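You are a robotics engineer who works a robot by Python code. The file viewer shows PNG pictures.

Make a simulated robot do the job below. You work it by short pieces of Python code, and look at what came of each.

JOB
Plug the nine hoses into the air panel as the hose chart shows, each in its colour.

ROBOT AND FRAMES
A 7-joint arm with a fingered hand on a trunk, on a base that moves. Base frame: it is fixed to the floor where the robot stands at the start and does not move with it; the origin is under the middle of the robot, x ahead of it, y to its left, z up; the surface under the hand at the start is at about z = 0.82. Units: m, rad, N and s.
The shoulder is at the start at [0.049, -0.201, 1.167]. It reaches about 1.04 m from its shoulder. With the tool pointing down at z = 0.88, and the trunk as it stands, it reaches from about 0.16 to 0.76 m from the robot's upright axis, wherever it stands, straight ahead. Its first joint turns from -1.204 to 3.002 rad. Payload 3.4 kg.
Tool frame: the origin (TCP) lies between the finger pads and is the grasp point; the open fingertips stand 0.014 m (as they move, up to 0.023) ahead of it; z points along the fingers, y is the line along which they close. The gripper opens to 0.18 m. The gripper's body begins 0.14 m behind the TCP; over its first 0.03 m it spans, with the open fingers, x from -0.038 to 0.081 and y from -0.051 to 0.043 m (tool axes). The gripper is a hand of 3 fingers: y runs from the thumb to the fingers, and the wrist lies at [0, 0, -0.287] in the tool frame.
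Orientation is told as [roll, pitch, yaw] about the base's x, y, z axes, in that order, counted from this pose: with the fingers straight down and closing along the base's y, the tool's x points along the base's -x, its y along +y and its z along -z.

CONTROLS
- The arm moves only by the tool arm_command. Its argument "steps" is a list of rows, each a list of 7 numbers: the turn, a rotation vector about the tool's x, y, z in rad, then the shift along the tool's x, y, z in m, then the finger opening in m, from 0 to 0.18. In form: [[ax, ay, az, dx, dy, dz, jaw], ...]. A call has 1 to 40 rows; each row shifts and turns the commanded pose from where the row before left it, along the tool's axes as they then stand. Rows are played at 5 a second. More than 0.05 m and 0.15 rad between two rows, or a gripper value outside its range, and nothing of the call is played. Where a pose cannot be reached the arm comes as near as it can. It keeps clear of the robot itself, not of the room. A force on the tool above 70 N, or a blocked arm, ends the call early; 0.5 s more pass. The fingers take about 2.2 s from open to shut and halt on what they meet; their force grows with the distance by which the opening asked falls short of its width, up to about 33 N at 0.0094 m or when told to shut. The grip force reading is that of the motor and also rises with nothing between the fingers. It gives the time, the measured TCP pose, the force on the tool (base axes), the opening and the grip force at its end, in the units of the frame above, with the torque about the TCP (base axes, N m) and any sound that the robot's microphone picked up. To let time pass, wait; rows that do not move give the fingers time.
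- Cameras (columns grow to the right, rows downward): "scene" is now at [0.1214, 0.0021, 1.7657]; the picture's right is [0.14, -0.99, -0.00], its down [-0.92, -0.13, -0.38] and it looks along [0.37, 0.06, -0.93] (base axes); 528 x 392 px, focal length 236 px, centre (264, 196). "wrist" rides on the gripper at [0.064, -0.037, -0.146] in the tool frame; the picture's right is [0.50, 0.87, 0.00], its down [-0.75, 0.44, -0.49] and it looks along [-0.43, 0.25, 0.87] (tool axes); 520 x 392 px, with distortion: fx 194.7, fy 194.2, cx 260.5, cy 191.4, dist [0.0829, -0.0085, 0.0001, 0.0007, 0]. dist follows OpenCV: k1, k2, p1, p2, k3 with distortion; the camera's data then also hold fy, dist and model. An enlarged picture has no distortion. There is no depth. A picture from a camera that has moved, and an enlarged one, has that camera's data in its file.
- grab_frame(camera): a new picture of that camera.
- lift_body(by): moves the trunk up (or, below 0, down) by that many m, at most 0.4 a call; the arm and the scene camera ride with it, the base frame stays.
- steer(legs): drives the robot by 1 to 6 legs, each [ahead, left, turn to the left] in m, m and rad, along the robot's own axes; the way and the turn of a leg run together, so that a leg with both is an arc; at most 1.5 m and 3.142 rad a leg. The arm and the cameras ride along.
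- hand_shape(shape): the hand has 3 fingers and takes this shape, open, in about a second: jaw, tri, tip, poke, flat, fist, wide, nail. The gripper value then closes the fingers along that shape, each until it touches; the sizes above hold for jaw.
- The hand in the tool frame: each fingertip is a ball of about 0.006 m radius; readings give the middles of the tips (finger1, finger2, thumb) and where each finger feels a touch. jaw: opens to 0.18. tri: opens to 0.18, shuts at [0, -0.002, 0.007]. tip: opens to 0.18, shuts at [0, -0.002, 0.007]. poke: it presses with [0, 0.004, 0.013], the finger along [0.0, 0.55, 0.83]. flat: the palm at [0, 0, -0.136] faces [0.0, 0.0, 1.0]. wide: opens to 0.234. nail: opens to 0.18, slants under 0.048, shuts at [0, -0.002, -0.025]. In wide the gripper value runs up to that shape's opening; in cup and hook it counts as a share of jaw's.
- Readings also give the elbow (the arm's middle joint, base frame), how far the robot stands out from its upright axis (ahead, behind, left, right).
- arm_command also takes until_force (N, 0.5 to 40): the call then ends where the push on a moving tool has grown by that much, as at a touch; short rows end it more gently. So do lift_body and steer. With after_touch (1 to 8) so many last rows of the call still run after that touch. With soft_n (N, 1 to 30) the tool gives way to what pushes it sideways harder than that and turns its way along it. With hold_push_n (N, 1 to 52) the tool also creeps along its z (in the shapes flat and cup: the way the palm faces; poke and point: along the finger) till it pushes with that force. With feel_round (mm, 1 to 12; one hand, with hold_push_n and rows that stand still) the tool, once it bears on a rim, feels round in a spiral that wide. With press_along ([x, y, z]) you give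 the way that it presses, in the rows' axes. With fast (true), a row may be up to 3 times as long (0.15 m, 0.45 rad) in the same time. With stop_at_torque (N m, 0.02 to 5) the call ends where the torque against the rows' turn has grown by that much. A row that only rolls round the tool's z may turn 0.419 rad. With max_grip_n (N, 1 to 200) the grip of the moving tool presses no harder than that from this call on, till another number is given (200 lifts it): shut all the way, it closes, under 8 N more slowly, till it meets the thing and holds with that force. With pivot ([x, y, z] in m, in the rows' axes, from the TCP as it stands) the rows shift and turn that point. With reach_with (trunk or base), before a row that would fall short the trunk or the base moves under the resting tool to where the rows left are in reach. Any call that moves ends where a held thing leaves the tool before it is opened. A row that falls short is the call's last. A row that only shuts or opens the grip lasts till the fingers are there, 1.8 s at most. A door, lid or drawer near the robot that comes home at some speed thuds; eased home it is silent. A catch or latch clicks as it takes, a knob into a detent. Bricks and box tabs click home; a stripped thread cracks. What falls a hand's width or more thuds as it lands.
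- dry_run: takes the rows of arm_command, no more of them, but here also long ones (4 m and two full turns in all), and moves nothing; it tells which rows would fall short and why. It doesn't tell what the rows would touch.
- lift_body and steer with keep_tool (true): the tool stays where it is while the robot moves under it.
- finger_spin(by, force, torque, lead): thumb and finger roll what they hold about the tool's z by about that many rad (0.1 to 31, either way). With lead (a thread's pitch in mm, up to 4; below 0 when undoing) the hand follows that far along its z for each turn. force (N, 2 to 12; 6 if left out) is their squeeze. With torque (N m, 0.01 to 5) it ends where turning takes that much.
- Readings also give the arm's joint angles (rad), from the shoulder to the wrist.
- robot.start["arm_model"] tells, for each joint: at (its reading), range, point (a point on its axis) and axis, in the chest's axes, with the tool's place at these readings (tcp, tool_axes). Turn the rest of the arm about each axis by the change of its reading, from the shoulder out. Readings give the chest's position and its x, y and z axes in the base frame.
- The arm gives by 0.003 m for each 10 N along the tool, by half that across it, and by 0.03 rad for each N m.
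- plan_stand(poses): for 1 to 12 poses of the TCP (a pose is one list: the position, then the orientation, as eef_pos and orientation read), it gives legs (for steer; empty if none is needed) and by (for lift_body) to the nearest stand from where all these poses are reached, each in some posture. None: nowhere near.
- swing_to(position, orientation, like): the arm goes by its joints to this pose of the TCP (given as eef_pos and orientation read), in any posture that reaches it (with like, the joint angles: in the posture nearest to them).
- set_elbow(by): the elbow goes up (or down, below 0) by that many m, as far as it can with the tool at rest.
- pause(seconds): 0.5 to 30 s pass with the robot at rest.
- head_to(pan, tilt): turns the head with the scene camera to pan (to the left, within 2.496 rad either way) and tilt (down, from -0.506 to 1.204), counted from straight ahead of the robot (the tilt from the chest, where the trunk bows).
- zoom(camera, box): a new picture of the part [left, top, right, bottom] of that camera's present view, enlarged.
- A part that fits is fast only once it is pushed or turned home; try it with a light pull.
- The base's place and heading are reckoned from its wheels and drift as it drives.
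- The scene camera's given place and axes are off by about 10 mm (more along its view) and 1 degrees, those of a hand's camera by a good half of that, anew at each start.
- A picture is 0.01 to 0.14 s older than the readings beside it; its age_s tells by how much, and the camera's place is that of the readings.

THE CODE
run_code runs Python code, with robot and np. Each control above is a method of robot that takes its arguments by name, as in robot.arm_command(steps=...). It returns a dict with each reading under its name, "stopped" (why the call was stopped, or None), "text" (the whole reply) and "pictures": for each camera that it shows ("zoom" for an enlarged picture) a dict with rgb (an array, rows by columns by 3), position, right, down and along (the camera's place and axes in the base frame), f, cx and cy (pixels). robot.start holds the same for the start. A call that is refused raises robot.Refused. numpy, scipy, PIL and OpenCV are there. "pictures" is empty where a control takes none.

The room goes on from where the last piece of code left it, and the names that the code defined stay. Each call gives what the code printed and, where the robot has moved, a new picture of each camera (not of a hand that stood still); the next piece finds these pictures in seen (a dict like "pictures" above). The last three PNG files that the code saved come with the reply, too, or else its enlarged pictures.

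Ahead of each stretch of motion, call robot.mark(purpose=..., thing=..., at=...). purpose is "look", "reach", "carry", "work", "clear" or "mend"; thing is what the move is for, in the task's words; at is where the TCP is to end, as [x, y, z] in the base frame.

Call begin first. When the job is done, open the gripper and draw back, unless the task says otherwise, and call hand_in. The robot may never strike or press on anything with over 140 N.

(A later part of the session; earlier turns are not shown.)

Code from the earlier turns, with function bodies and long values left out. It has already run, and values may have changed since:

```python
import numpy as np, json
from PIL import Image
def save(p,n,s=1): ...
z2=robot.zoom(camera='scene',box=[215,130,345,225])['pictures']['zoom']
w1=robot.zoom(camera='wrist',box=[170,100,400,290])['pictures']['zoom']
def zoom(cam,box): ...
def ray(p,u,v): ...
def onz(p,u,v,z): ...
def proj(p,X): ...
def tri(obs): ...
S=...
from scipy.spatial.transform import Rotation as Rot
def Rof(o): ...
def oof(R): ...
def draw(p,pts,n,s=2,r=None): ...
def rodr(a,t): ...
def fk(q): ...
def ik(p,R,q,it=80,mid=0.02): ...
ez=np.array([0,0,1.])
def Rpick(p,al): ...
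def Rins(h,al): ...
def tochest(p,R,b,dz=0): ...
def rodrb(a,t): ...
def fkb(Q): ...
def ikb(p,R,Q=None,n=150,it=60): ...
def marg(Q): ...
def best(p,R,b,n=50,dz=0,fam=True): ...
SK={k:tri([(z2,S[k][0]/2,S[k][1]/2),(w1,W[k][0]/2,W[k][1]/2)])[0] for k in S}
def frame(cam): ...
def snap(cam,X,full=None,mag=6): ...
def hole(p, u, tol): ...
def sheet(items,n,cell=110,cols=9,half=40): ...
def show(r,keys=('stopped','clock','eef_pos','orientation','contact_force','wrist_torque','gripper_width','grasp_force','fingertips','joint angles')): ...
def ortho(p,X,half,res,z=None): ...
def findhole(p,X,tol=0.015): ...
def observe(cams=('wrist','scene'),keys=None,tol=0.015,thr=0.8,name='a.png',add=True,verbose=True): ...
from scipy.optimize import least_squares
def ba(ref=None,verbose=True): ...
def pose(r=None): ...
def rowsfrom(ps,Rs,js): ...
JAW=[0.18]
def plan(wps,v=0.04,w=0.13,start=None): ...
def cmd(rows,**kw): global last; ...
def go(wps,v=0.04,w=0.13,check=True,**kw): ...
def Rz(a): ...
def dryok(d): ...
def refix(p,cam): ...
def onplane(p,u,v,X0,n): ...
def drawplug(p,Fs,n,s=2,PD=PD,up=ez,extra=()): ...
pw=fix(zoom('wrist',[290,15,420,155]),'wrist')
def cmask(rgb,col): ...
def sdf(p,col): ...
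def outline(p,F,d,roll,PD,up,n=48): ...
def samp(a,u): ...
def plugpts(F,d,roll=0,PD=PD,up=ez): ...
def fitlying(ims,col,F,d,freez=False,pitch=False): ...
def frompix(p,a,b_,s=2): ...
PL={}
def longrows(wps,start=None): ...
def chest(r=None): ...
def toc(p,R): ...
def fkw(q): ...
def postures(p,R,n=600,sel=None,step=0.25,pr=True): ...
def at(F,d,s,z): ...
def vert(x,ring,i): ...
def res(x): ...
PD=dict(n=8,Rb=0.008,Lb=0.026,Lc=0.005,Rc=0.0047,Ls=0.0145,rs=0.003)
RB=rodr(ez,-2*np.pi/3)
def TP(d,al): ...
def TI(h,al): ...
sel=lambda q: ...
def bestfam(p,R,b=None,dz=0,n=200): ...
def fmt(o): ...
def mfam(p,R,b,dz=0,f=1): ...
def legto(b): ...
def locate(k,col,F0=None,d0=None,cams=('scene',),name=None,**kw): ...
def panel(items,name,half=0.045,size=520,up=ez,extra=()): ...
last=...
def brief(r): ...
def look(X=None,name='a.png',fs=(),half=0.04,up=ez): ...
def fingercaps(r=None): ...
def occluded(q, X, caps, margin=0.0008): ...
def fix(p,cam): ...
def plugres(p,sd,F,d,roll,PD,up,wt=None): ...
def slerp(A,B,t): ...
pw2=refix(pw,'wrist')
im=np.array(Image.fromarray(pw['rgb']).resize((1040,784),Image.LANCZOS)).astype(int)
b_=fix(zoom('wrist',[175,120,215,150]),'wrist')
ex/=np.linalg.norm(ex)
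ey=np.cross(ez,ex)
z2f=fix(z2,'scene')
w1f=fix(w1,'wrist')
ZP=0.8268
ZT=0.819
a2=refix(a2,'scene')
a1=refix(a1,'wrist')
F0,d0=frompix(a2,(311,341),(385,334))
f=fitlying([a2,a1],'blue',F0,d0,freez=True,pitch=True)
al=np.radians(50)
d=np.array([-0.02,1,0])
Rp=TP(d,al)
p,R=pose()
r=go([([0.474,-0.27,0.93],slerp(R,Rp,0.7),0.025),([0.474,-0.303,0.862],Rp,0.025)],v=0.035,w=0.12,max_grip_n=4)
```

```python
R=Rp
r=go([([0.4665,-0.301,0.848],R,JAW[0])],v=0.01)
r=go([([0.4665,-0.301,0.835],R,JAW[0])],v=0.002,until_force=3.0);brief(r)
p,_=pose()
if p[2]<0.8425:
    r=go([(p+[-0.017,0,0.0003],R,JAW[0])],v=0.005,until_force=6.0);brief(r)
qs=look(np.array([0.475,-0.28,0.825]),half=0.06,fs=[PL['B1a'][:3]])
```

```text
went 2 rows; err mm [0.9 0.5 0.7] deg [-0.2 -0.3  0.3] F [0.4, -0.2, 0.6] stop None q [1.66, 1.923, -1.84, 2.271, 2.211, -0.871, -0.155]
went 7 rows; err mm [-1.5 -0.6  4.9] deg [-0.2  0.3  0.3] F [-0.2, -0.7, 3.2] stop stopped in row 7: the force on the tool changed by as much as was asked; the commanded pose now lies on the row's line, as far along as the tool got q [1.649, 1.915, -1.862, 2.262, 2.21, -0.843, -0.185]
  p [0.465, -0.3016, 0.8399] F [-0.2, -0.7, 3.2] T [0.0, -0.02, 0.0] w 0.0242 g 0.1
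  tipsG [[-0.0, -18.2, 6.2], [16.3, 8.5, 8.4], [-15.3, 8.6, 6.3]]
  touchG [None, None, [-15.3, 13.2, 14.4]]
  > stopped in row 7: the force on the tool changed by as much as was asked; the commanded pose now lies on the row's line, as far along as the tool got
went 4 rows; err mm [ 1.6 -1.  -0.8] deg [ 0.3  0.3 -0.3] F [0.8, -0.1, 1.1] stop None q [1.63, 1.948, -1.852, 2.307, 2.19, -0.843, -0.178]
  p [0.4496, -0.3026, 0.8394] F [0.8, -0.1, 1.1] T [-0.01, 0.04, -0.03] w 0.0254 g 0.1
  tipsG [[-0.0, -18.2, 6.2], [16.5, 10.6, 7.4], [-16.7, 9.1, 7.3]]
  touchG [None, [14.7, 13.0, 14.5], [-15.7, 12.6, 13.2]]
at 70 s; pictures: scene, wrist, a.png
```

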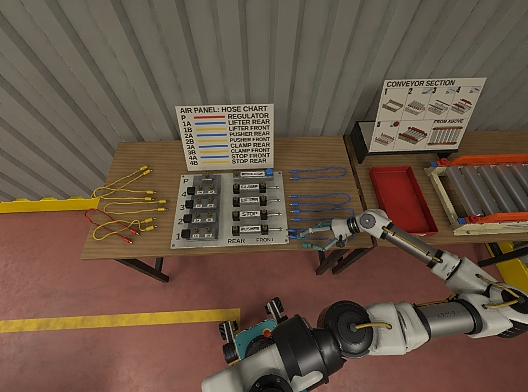

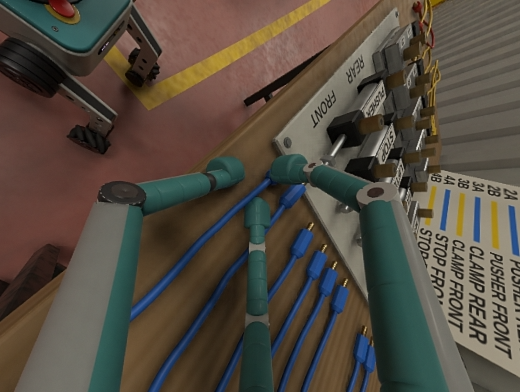

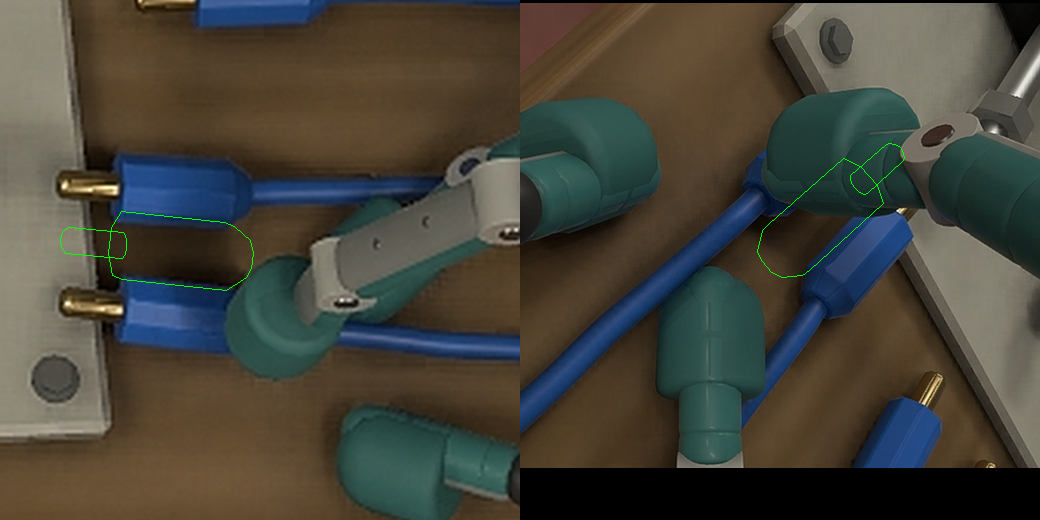

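```python
q=qs[0];X=np.array([0.475,-0.28,0.825])
def ppx(q,X,half,u,v,size=520):
    hp=half*q['f']/((X-q['position'])@q['along']);s=size/(2*hp);c=proj(q,X)*s
    return (np.array([int(c[0]-size/2),int(c[1]-size/2)])+[u,v])/s
A=onz(q,*ppx(q,X,0.06,123,308),0.829);B=onz(q,*ppx(q,X,0.06,230,322),ZP);print(A,B)
d=(A-B)*[1,1,0];d/=np.linalg.norm(d);F=A;Rp=TP(d,al)
r=go([(np.r_[p[:2]+[-0.012,0.002],0.851],R,0.0254),(at(F,d,-0.023,0.855),Rp,0.0254)],v=0.01) if False else None
p,R=pose()
r=go([(p+[0.004,0.003,0.012],R,JAW[0]),(at(F,d,-0.023,0.855),Rp,JAW[0])],v=0.012)
f=locate('B1a','blue',F,d,cams=('scene','wrist'),freez=True,pitch=True,name='a.png')
```

```text
[ 0.46189693 -0.24728957  0.829     ] [ 0.45945742 -0.27186728  0.8268    ]
went 4 rows; err mm [-1.  -0.5 -1.7] deg [-0.3 -0.2 -0.1] F [0.2, 1.1, 0.6] stop None q [1.571, 1.944, -1.81, 2.419, 2.065, -0.679, 0.058]
B1a [ 0.4624 -0.2468  0.8288] dir 86.3 pitch 4.6 rms 0.35 moved [ 0.5  0.5 -0.2]
at 72 s; pictures: scene, wrist, a.png
```

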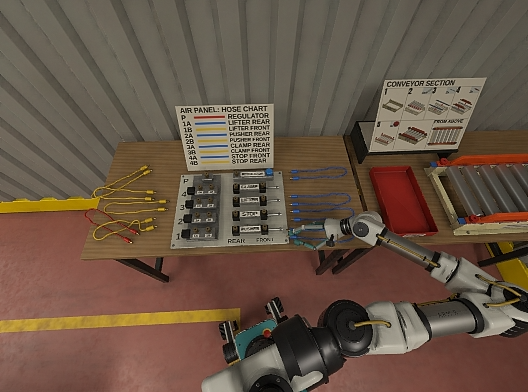

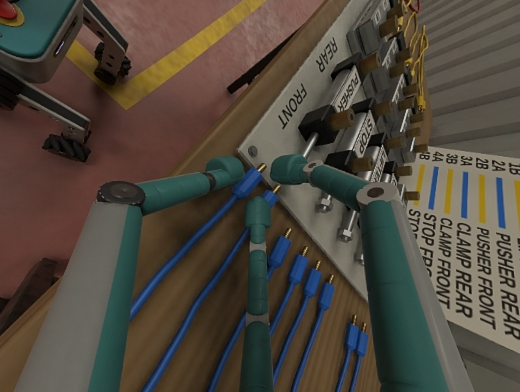

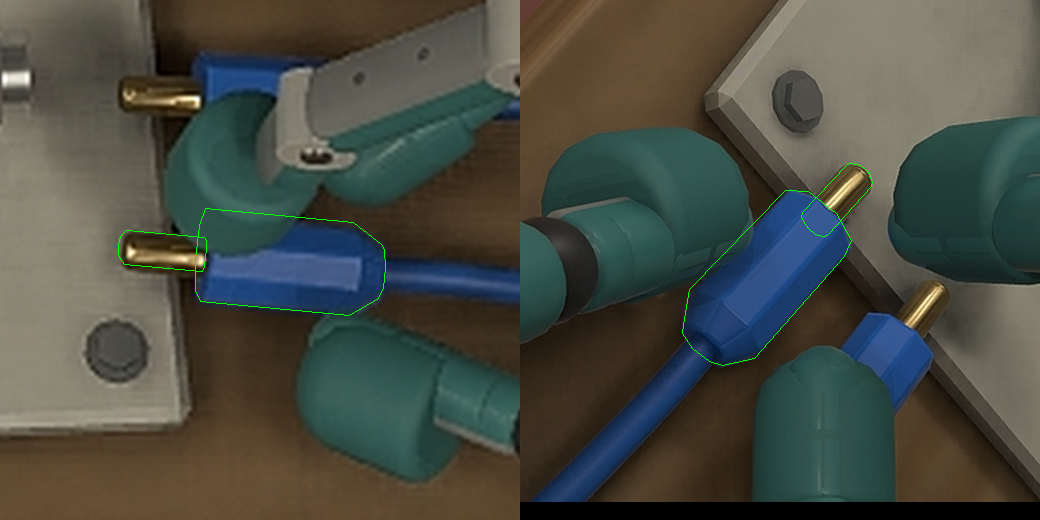

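```python
def pinch(F,d,al,s=-0.0222,jaw=0.022,ask=0.0145,zt=ZT):
    Rp=TP(d,al);p,R=pose();T=at(F,d,s,zt+0.029)
    if abs(JAW[0]-jaw)<0.003: jaw=JAW[0]
    r=cmd(rowsfrom([p,T],[R,Rp],[0,jaw]))
    r=go([(at(F,d,s,zt+0.014),Rp,jaw)],v=0.0015,until_force=5.0,check=False);brief(r)
    p,R=pose()
    if p[2]>zt+0.0222: print('not down');return r
    e=(at(F,d,s,0)-p)*[1,1,0];e=np.clip(e,-0.002,0.002)
    r=cmd(rowsfrom([p]+[p+e-[0,0,0.0012]]*3,[R]*4,[0,ask,ask,ask]),max_grip_n=4);brief(r);return r
F,d=PL['B1a'][:2];d=d*[1,1,0];d/=np.linalg.norm(d)
robot.mark(purpose='reach',thing='blue hose, first plug',at=at(F,d,-0.0222,0.838).tolist())
r=pinch(F,d,al)
qs=look(F-0.012*d,fs=[PL['B1a'][:3]])
```

```text
went 11 rows; err mm [-0.6  1.6  5.3] deg [-0.1  0.1  0.1] F [-0.1, -0.2, 2.4] stop stopped in row 11: the force on the tool changed by as much as was asked; the commanded pose now lies on the row's line, as far along as the tool got q [1.562, 1.901, -1.838, 2.382, 2.077, -0.668, 0.0]
  p [0.4603, -0.2674, 0.8383] F [-0.1, -0.2, 2.4] T [-0.05, 0.01, -0.01] w 0.0214 g 0.1
  tipsG [[-0.4, -16.9, 7.3], [14.5, 7.5, 8.7], [-14.9, 8.8, 6.8]]
  touchG [None, [29.5, 13.3, -0.7], [-13.7, 12.5, 14.8]]
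  > stopped in row 11: the force on the tool changed by as much as was asked; the commanded pose now lies on the row's line, as far along as the tool got
  p [0.4611, -0.2693, 0.838] F [-0.2, 0.2, 1.2] T [0.01, -0.01, 0.02] w 0.0187 g 3.6
  tipsG [[-0.6, -13.6, 6.2], [12.1, 5.3, 7.0], [-13.2, 6.6, 6.1]]
  > mean force: [-0.12, -0.04, 0.99]
  touchG [[-2.0, -10.6, 11.0], [7.4, 5.1, 6.6], [-9.2, 5.5, 5.2]]
at 76 s; pictures: scene, wrist, a.png
```

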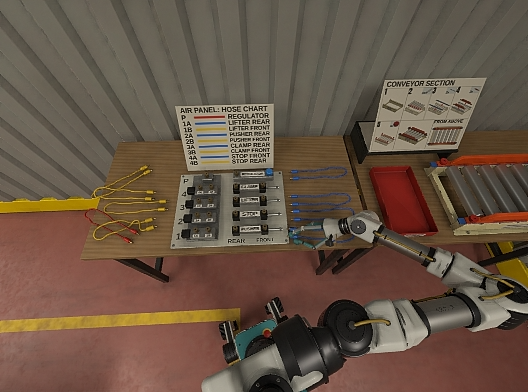

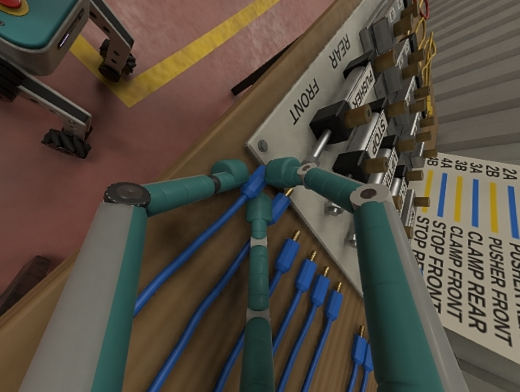

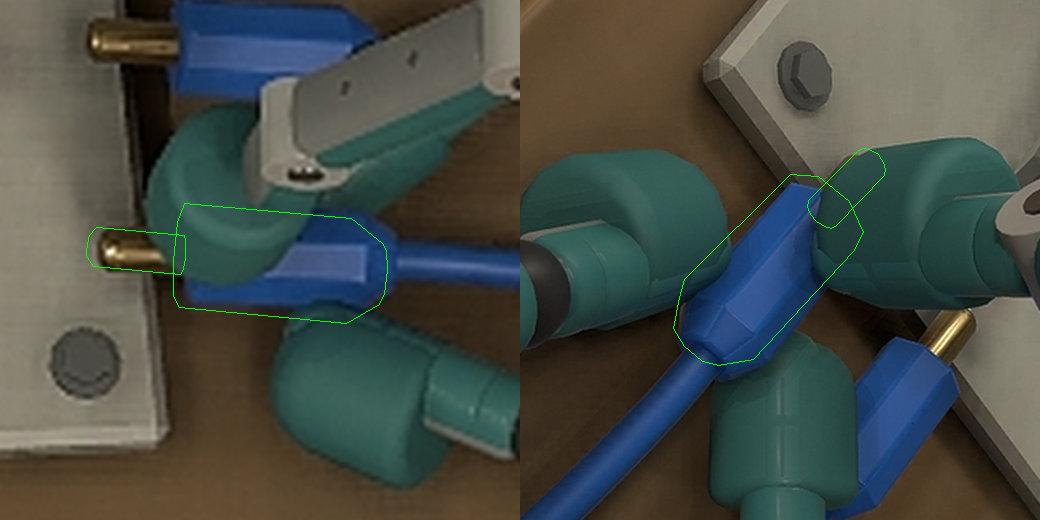

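```python
def inhand(qs,col,F0,d0,name='a.png',up=None,prior=0.3):
    p,R=pose();RG=R@RB.T;up=-RG[:,1] if up is None else up
    sds=[sdf(q,col) for q in qs];a=np.cross(d0,up);a/=np.linalg.norm(a);b=np.cross(a,d0);bestr=None
    def unp(x):
        dd=d0+x[3]*a+x[4]*b;dd/=np.linalg.norm(dd);return F0-0.018*d0+x[:3]+0.018*dd,dd,x[5]
    for ro in (0,np.pi/8):
        x=np.array([0,0,0,0,0,ro])
        for rep in range(4):
            wts=[plugres(q,s,*unp(x),PD,up) for q,s in zip(qs,sds)]
            if rep>=2: wts=[w*(np.abs(plugres(q,s,*unp(x),PD,up,w))<1.5) for q,s,w in zip(qs,sds,wts)]
            f=lambda x:np.concatenate([plugres(q,s,*unp(x),PD,up,w) for q,s,w in zip(qs,sds,wts)]+[x[:3]*1000*prior/3,x[3:5]*prior/0.15,[(x[5]-ro)*0.1]])
            rr=least_squares(f,x,loss='soft_l1' if rep<1 else 'cauchy',f_scale=0.4,x_scale=[0.001]*3+[0.05,0.05,0.2],jac='3-point');x=rr.x
        n=[int(w.sum()) for w in wts];c=rr.cost-0.05*sum(n)
        if bestr is None or c<bestr[0]: bestr=(c,x,np.sqrt((rr.fun**2).sum()/max(1,sum(n))),n)
    Fx,dx,ro=unp(bestr[1]);dG=RG.T@dx
    print('F',Fx.round(4),'d',dx.round(3),'rms',round(bestr[2],2),bestr[3],'| G: F',(RG.T@(Fx-p)*1000).round(1),'alpha',np.degrees(np.arctan2(dG[2],-dG[1])).round(1),'side',np.degrees(np.arcsin(dG[0])).round(1))
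    if name: panel([(q,[(Fx,dx,ro)],Fx-0.01*dx) for q in qs],name,half=0.035,up=up)
    return Fx,dx,ro
dd=d+0.1*ez;dd/=np.linalg.norm(dd)
f=inhand(qs,'blue',F+[0,-0.002,0.003],dd)
```

```text
F [ 0.4627 -0.2483  0.8295] d [0.024 0.999 0.045] rms 0.19 [12, 10] | G: F [ 0.2 -7.  21.6] alpha 47.5 side -2.3
at 76 s; pictures: a.png
```

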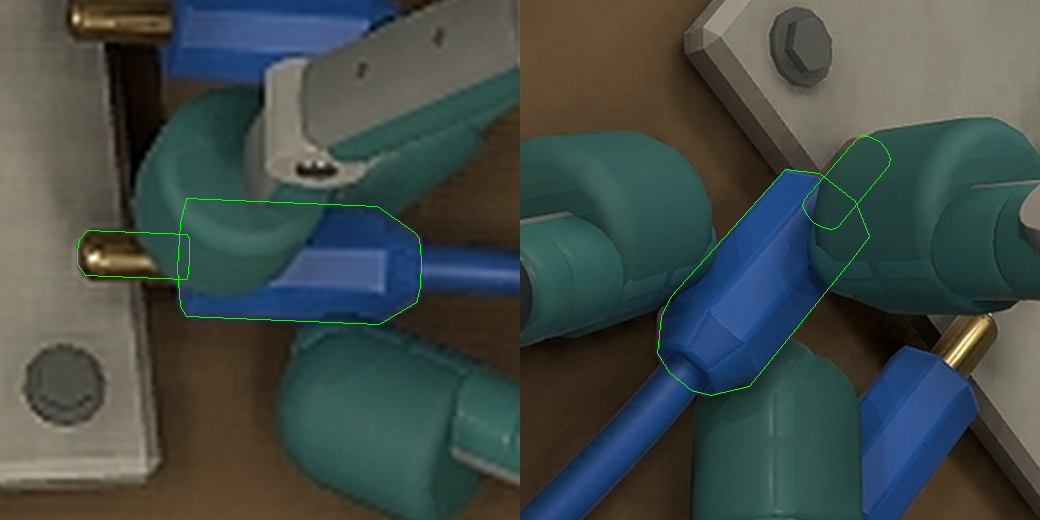

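```python
def pan(a,b_,z): return np.r_[(SK['PF']+a*ex+b_*ey)[:2],z]
def topan(X): return ((np.asarray(X)-SK['PF'])@np.c_[ex,ey])
def step(Fnow,dnow,Ft,dt,jaw=0.0215,via=None):
    # carry the pinched plug so that its front face is at Ft (on the plate), then grip anew from lower
    p,R=pose();yaw=np.arctan2(dt[1],dt[0])-np.arctan2(dnow[1],dnow[0]);Y=Rz(yaw);R2=Y@R
    T=Ft+Y@(p-Fnow);T[2]=p[2]+0.0075
    r=go([(p+[0,0,0.007],R,None)]+(via or [])+[(T,R2,None)],v=0.012,w=0.08,check=False)
    if r['stopped']: brief(r);return r
    p,R=pose();T[2]=ZT+0.0235
    r=cmd(rowsfrom([p,T],[R,R2],[0,JAW[0]]));brief(r)
    return T,R2
Ft=pan(-0.0345,-0.085,0.833);print(Ft)
robot.mark(purpose='carry',thing='blue hose, first plug',at=(Ft-0.022*ey).tolist())
T,R2=step(f[0],f[1],Ft,ey)
qs=look(Ft-0.012*ey,fs=[(Ft,ey,0)])
```

```text
[ 0.45628825 -0.22758699  0.833     ]
went 3 rows; err mm [ 1.  -1.1 -0.9] deg [-0.2 -0.1  0.3] F [-0.4, -0.5, 0.1] stop None q [1.569, 1.85, -1.815, 2.377, 2.096, -0.703, -0.007]
  p [0.4551, -0.2495, 0.8436] F [1.1, -1.0, 1.4] T [0.05, 0.0, -0.01] w 0.0182 g 3.1
  tipsG [[-0.4, -12.3, 6.7], [12.5, 5.4, 6.8], [-12.3, 7.2, 7.1]]
  touchG [[-1.3, -10.7, 11.3], [6.9, 4.4, 5.9], [-8.4, 5.6, 5.8]]
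at 78 s; pictures: scene, wrist, a.png
```

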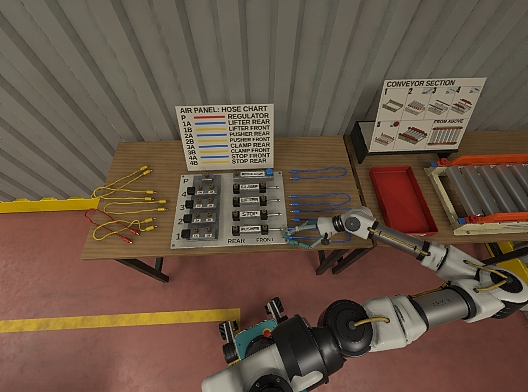

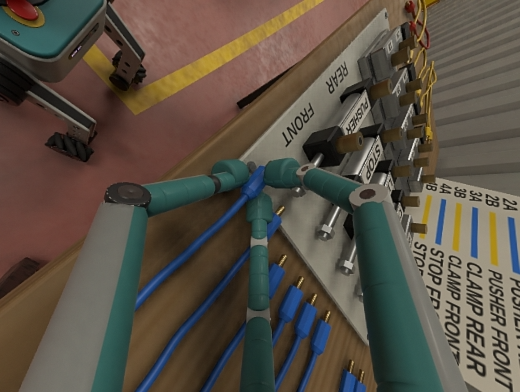

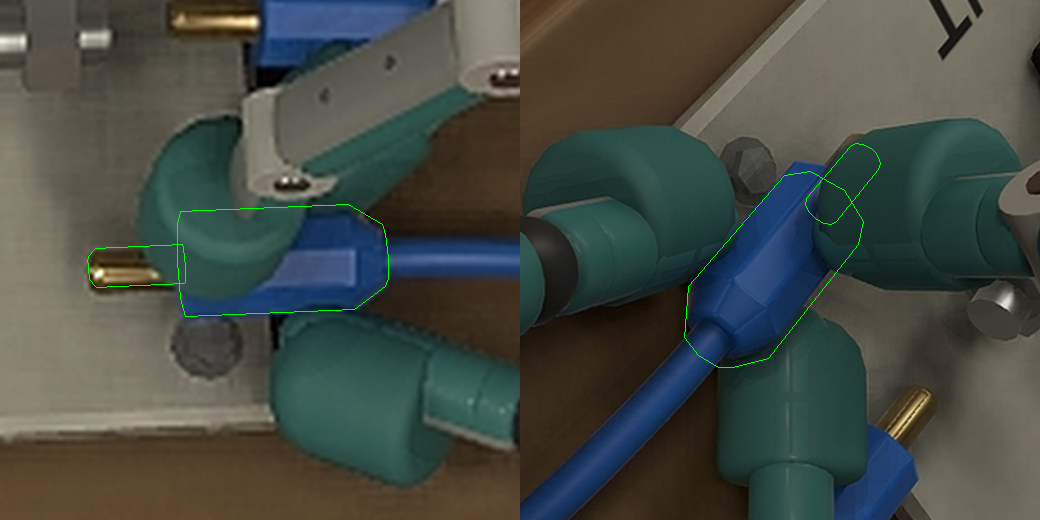

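```python
p,R=pose()
r=cmd(rowsfrom([p,p-[0,0,0.0015]],[R,R],[0,0.0215]));brief(r)
r=go([(np.r_[p[:2],ZT+0.015],R,0.0215)],v=0.0015,until_force=5.0,check=False);brief(r)
qs=look(Ft-0.012*ey,fs=[(Ft,ey,0)])
```

```text
p [0.455, -0.2495, 0.843] F [0.3, -2.4, 4.3] T [0.05, 0.01, -0.01] w 0.0201 g 0.0
  tipsG [[0.2, -13.7, 6.5], [12.5, 5.4, 6.8], [-12.6, 7.2, 5.7]]
  touchG [[-0.9, -9.8, 10.1], [11.2, 5.6, 9.5], [-13.0, 6.6, 11.3]]
went 7 rows; err mm [ 0.  -0.3  9.1] deg [ 0.2 -0.  -0.1] F [1.3, -3.0, 3.1] stop stopped in row 4: the force on the tool changed by as much as was asked; the commanded pose now lies on the row's line, as far along as the tool got q [1.56, 1.841, -1.812, 2.377, 2.086, -0.705, -0.003]
  p [0.4551, -0.2498, 0.8431] F [1.3, -3.0, 3.1] T [0.0, 0.01, 0.03] w 0.022 g 0.0
  tipsG [[0.2, -13.7, 6.5], [13.3, 7.3, 6.9], [-13.7, 8.0, 7.0]]
  touchG [[-1.5, -10.1, 8.8], None, [-16.7, 7.0, 14.4]]
  > stopped in row 4: the force on the tool changed by as much as was asked; the commanded pose now lies on the row's line, as far along as the tool got
at 80 s; pictures: scene, wrist, a.png
```

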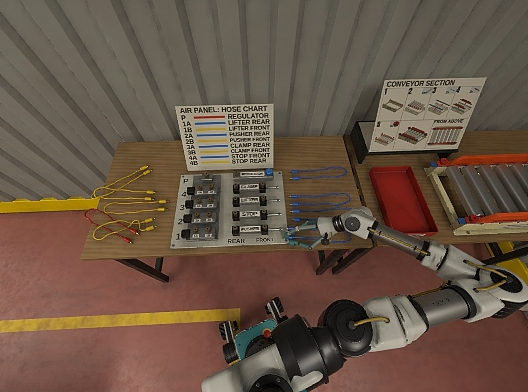

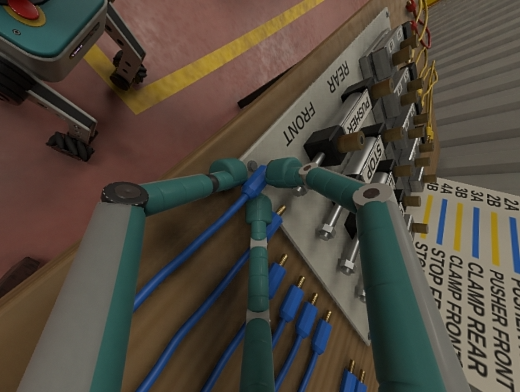

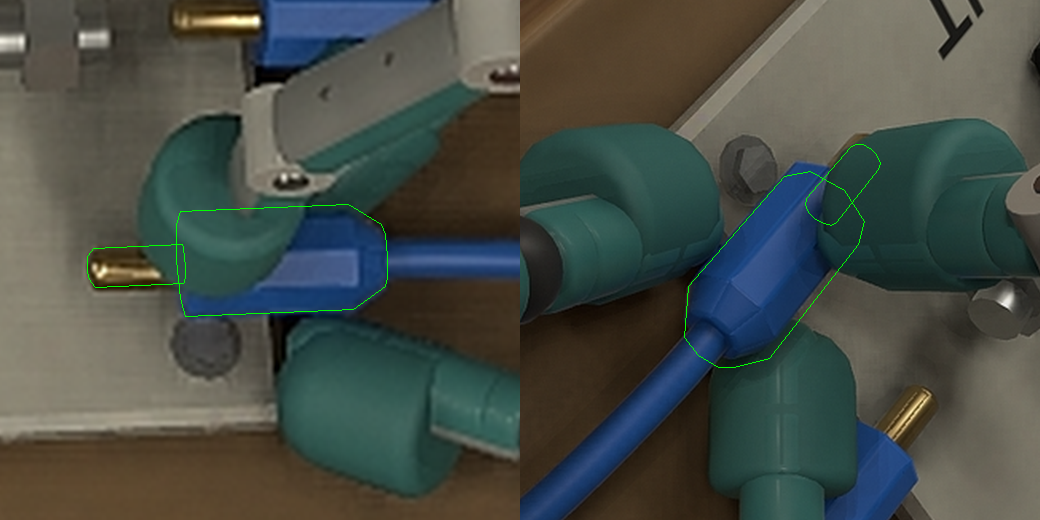

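```python
p,R=pose()
r=cmd(rowsfrom([p,p-0.0035*ey+[0,0,0.0003]],[R,R],[0,0.025]));brief(r)
p,R=pose()
r=go([(np.r_[p[:2],ZT+0.015],R,0.025)],v=0.0015,until_force=5.0,check=False);brief(r)
qs=look(Ft-0.012*ey,fs=[(Ft,ey,0)])
```

```text
p [0.4566, -0.2513, 0.8421] F [0.4, 0.9, -0.1] T [0.0, 0.02, -0.03] w 0.0249 g 0.1
  tipsG [[0.6, -14.7, 5.8], [14.3, 6.8, 7.1], [-15.4, 8.5, 6.6]]
went 6 rows; err mm [-0.6 -0.8  6.2] deg [-0.1  0.   0. ] F [-0.9, 0.0, 3.2] stop stopped in row 6: the force on the tool changed by as much as was asked; the commanded pose now lies on the row's line, as far along as the tool got q [1.557, 1.843, -1.817, 2.37, 2.096, -0.703, -0.023]
  p [0.456, -0.2521, 0.8402] F [-0.9, 0.0, 3.2] T [0.07, 0.02, 0.01] w 0.0241 g 0.1
  tipsG [[-0.1, -16.9, 6.2], [16.2, 8.0, 7.0], [-15.2, 7.6, 6.9]]
  touchG [[-1.6, -14.6, 12.4], [39.3, 19.8, -11.5], None]
  > stopped in row 6: the force on the tool changed by as much as was asked; the commanded pose now lies on the row's line, as far along as the tool got
at 83 s; pictures: scene, wrist, a.png
```

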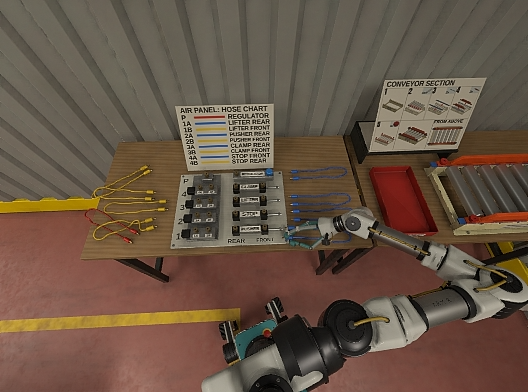

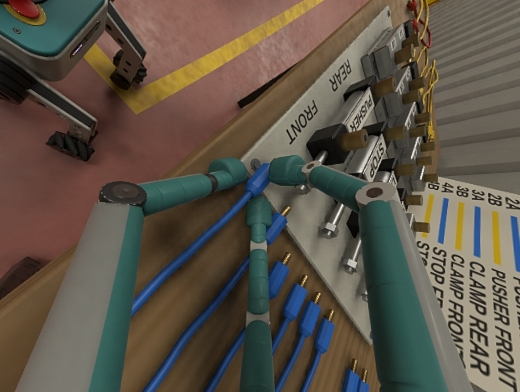

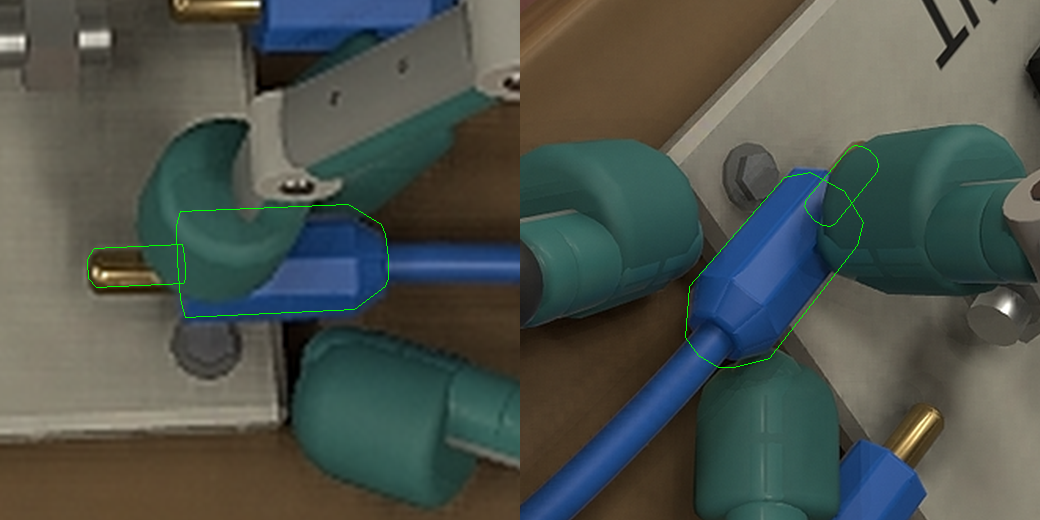

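```python
p,R=pose()
r=cmd(rowsfrom([p]+[p-[0,0,0.002]+0.0005*ey]*3,[R]*4,[0,0.008,0.008,0.008]),max_grip_n=5);brief(r)
qs=look(Ft-0.012*ey,fs=[(Ft,ey,0)])
f=inhand(qs,'blue',Ft,ey)
```

```text
p [0.4566, -0.252, 0.839] F [0.0, -1.3, 3.8] T [0.06, 0.02, -0.05] w 0.0185 g 5.0
  tipsG [[-0.5, -19.0, 7.0], [10.6, 5.2, 6.8], [-10.4, 5.9, 6.0]]
  > mean force: [-0.26, -1.86, 3.29]
  touchG [[-2.5, -18.7, 12.4], [8.5, 3.6, 8.8], [-7.9, 3.7, 6.0]]
F [ 0.4544 -0.2275  0.8351] d [-0.034  0.999 -0.043] rms 0.22 [12, 17] | G: F [ -1.9 -12.8  21.3] alpha 52.2 side -1.1
at 84 s; pictures: scene, wrist, a.png
```

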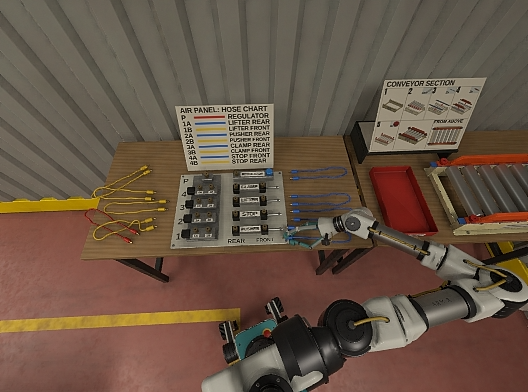

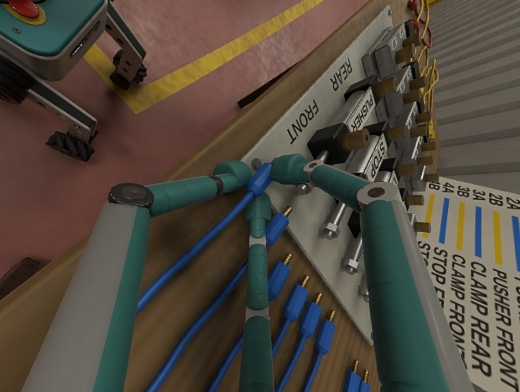

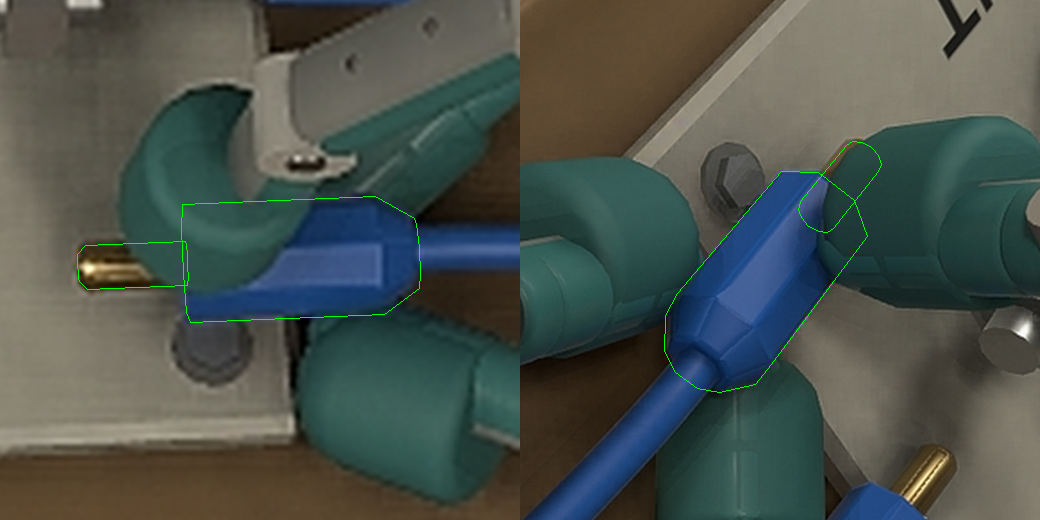

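```python
p,R=pose()
r=go([(p+[0,0,0.03],R,None)],v=0.006,check=False);brief(r)
p,R=pose();RG=R@RB.T
qs=look(p+RG@np.array([0,-0.004,0.012]))
def guess(r=None,alp=60,sl=0.02):
    r=r or last;p,R=pose(r);RG=R@RB.T;t=[RB@np.array(a) for a in r['fingertips']]
    a_=np.radians(alp);dG=np.array([0,-np.cos(a_),np.sin(a_)]);uG=np.array([0,-np.sin(a_),-np.cos(a_)])
    m=(t[1]+t[2])/2;hx=abs(t[1][0]-t[2][0])/2;c=m+uG*np.sqrt(max(0,0.0128**2-hx**2))
    return p+RG@(c+sl*dG),RG@dG
f=inhand(qs,'blue',*guess(alp=58,sl=0.023))
```

```text
went 6 rows; err mm [-1.1  2.1 -2.4] deg [ 0.1 -0.   0. ] F [-0.8, -0.5, -0.2] stop None q [1.571, 1.869, -1.742, 2.398, 2.11, -0.761, 0.035]
  p [0.4555, -0.2499, 0.8666] F [-0.8, -0.5, -0.2] T [0.02, -0.01, 0.01] w 0.0167 g 3.6
  tipsG [[0.0, -15.7, 6.4], [10.0, 5.8, 7.8], [-10.9, 6.9, 7.0]]
  touchG [[-0.7, -11.8, 9.2], [4.0, 4.1, 5.6], [-6.5, 4.1, 5.9]]
F [ 0.4556 -0.2262  0.8597] d [-0.005  0.979 -0.205] rms 0.34 [12, 18] | G: F [  0.4 -10.   22.6] alpha 61.5 side 0.6
at 86 s; pictures: scene, wrist, a.png
```

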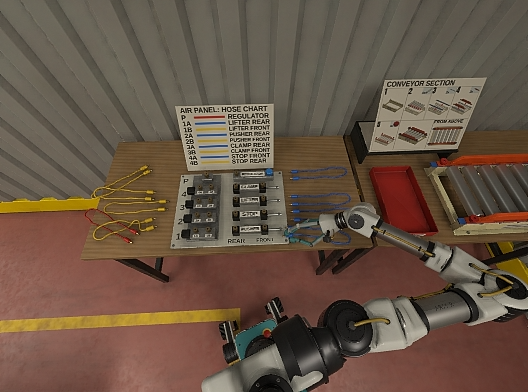

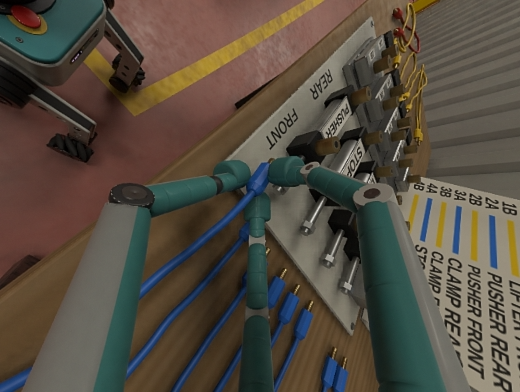

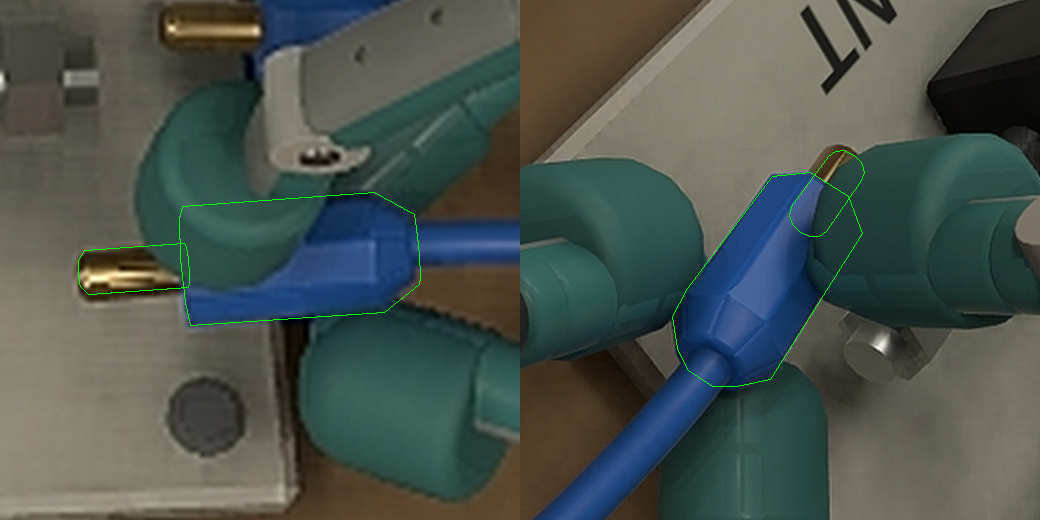

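```python
r=cmd([[0,0,0,0,0,0,0.0]]*2,max_grip_n=12);brief(r)
qs=look(p+RG@np.array([0,-0.004,0.012]))
f=inhand(qs,'blue',*guess(alp=68,sl=0.023))
```

```text
p [0.4557, -0.2499, 0.8665] F [-0.7, -0.6, -0.8] T [0.04, -0.01, -0.01] w 0.0152 g 8.5
  tipsG [[-0.4, -14.3, 7.1], [7.5, 5.5, 6.3], [-10.7, 6.4, 5.7]]
  > mean force: [0.33, -0.26, -0.61]
  touchG [[-0.5, -11.4, 7.4], [5.3, 2.7, 5.3], [-7.0, 3.9, 6.1]]
F [ 0.4558 -0.2272  0.8577] d [ 0.011  0.942 -0.335] rms 0.3 [13, 11] | G: F [ 0.4 -7.9 23. ] alpha 69.3 side 1.4
at 89 s; pictures: scene, wrist, a.png
```

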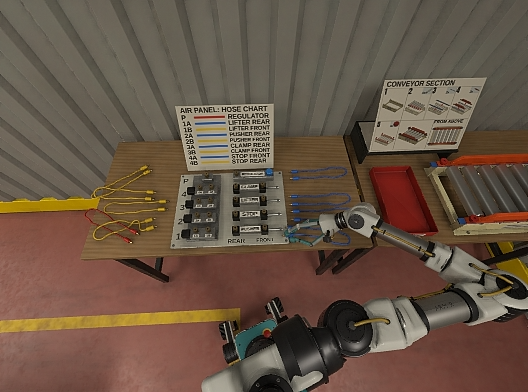

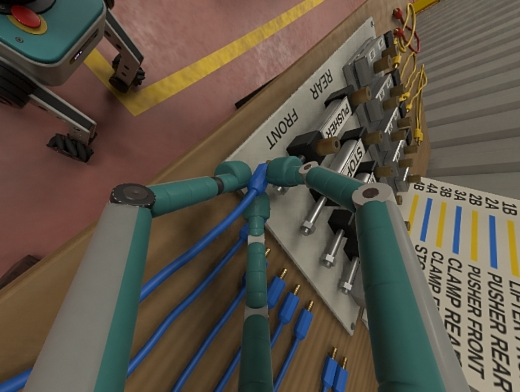

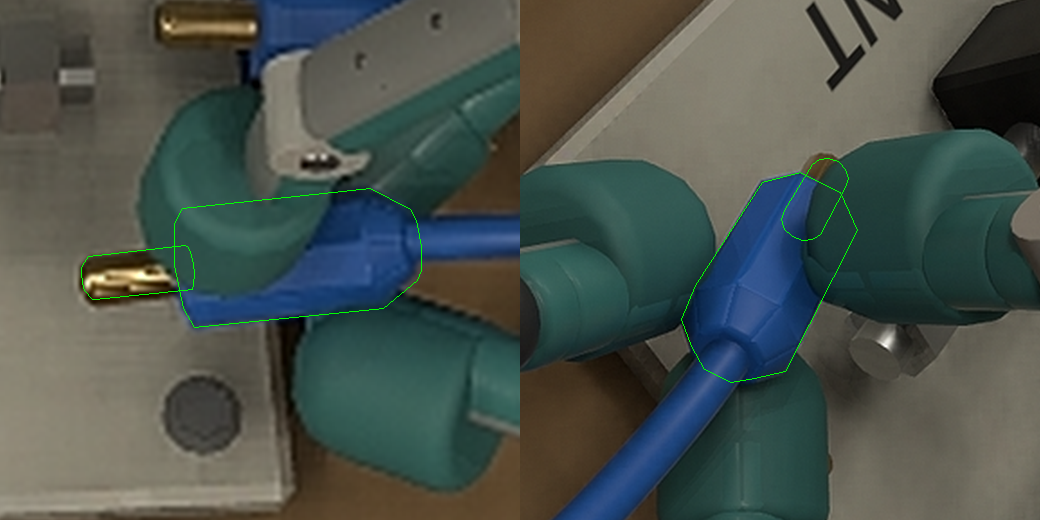

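```python
def togrip(f):
    p,R=pose();return R.T@(f[0]-p),R.T@f[1]
def insR(dT,hh):
    # tool orientation that points the held plug (direction dT in tool axes) straight down, low fingers toward hh
    dG=RB@dT;a_=np.arctan2(dG[2],-dG[1]);R=TI(hh,a_);v=R@dT;ax_=np.cross(v,-ez);s=np.linalg.norm(ax_)
    return (rodr(ax_/s,np.arcsin(s)) if s>1e-9 else np.eye(3))@R
def qpath(rows,q=None):
    q=np.array(last['joint angles']) if q is None else q;p,R=pose();out=[]
    for r_ in rows:
        p=p+R@np.array(r_[3:6]);R=R@Rot.from_rotvec(r_[:3]).as_matrix()
        Q,e=ikb(*toc(p,R),Q=q[None].copy(),it=12);q=Q[0];out.append(np.r_[q,e[0]])
    return np.array(out)
FT,dT=togrip(f);hh=[1,-1];Ri=insR(dT,hh);p,R=pose()
tgt=SK['PR']+[0,0,0.03]-Ri@(FT+0.0145*dT)
wps=[(p+[0.02,0.02,0.06],slerp(R,Ri,0.1),None),([0.52,-0.12,0.985],slerp(R,Ri,0.6),None),(tgt,Ri,None)]
qp=qpath(plan(wps,0.025,0.09));print(qp[::2].round(2))
robot.mark(purpose='carry',thing='blue hose to PUSHER REAR',at=(tgt-[0,0,0.044]).tolist())
r=go(wps,v=0.025,w=0.09);brief(r)
p,R=pose()
qs=look(p+R@FT,half=0.05)
```

```text
[[ 1.59  1.84 -1.66  2.41  2.08 -0.83  0.13  0.  ]
 [ 1.63  1.75 -1.53  2.42  2.01 -0.97  0.29  0.  ]
 [ 1.67  1.59 -1.45  2.41  1.91 -1.14  0.44  0.  ]
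 [ 1.72  1.4  -1.4   2.38  1.84 -1.31  0.54  0.  ]
 [ 1.77  1.2  -1.41  2.32  1.79 -1.46  0.61  0.  ]
 [ 1.8   1.01 -1.44  2.27  1.74 -1.59  0.65  0.  ]
 [ 1.83  0.83 -1.49  2.23  1.7  -1.7   0.69  0.  ]
 [ 1.84  0.64 -1.56  2.19  1.66 -1.78  0.72  0.  ]
 [ 1.83  0.44 -1.63  2.13  1.63 -1.86  0.76  0.  ]]
went 17 rows; err mm [0.5 0.  0.4] deg [-0.3  0.6 -0. ] F [0.2, -0.7, -0.1] stop None q [1.963, 0.433, -1.742, 2.157, 1.688, -1.749, 0.775]
  p [0.4806, -0.0204, 0.9482] F [0.2, -0.7, -0.1] T [0.0, 0.01, 0.01] w 0.0168 g 8.4
  tipsG [[-1.2, -15.5, 6.0], [6.6, 3.6, 4.7], [-8.7, 5.0, 5.8]]
  touchG [[-1.6, -11.3, 7.2], [4.2, 1.1, 4.8], [-6.3, 1.8, 5.5]]
at 93 s; pictures: scene, wrist, a.png
```

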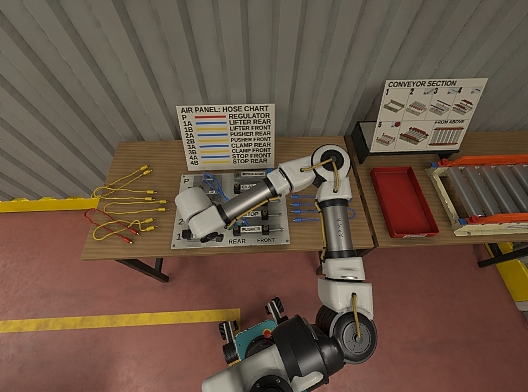

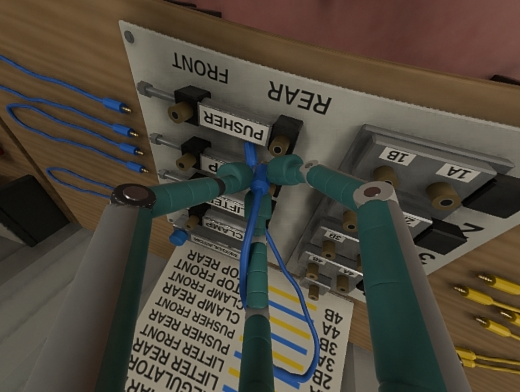

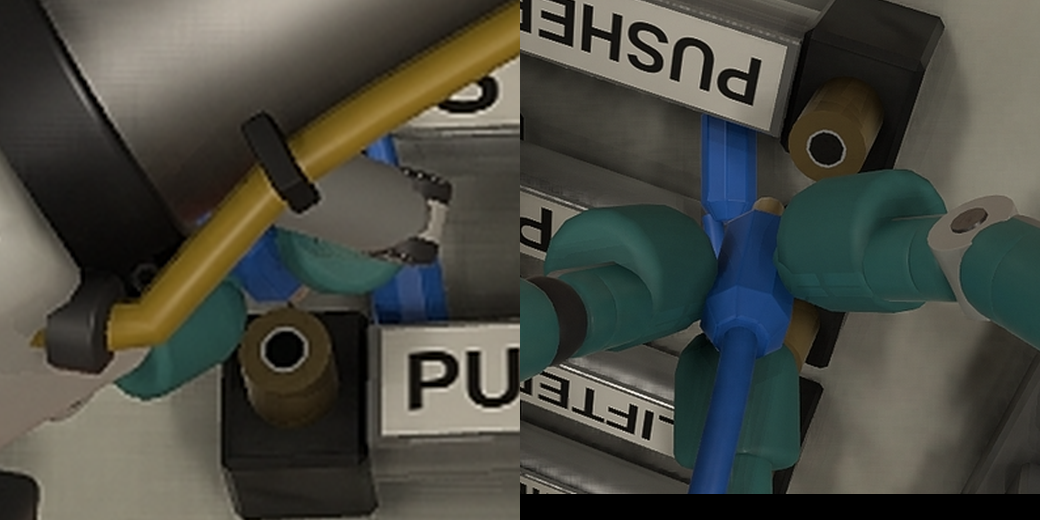

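```python
o=observe(tol=0.006,thr=0.68,name=None,verbose=True);vo=ba(verbose=False);print(SK['PR'],SK['4A'])
qs=[refix(q,c) for q,c in zip(qs,('scene','wrist'))]
f=inhand(qs,'blue',*guess(alp=60,sl=0.021))
a1=fix(zoom('wrist',[170,110,400,392]),'wrist');save(a1,'b.png',2)
a2=fix(zoom('scene',[170,150,310,255]),'scene');save(a2,'c.png',2)
```

```text
wrist P [ 0.2 -2.1] 0.74 | wrist 4A [-0.  -2.2] 0.79 | wrist 4B [-0.1 -2.3] 0.79 | wrist 3B [-0.1 -2.3] 0.82 | wrist 1A [-0.1 -2.5] 0.78 | wrist CF [ 0.2 -2.3] 0.83 | wrist SF [ 0.  -2.3] 0.77 | wrist PR [ 0.  -2.5] 0.72 | wrist PF [ 0.1 -2.5] 0.78 | scene P [-0.  -0.4] 0.88 | scene 4A [ 0.  -0.3] 0.77 | scene 4B [-0.1 -0.3] 0.82 | scene REG [ 0.  -0.3] 0.89 | scene CR [-0.  -0.4] 0.83 | scene SF [-0.  -0.4] 0.81 | scene PR [ 0.1 -0.5] 0.74 | scene PF [ 0.1 -0.4] 0.77 | 
rms mm 0.051 max 0.18 cal [[ 2.4 -4.1  6.5  6.5  3.3  4.2]
 [-0.5  1.5  3.2 -3.7 10.8 -5.7]] sd wrist [0.4 0.4 0.7 0.6 0.7 0.9] stands [[ 0.9 -2.7 -4.3]
 [ 0.2 -0.1  0.2]] sd sock [0.41 0.75 0.64]
[ 0.48018261 -0.02279802  0.88022632] [0.67564275 0.1471823  0.88024838]
F [ 0.4803 -0.0246  0.9248] d [ 0.031  0.221 -0.975] rms 0.46 [6, 2] | G: F [-2.9 -5.8 22.9] alpha 61.2 side 11.0
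at 101 s; pictures: a.png, b.png, c.png
```

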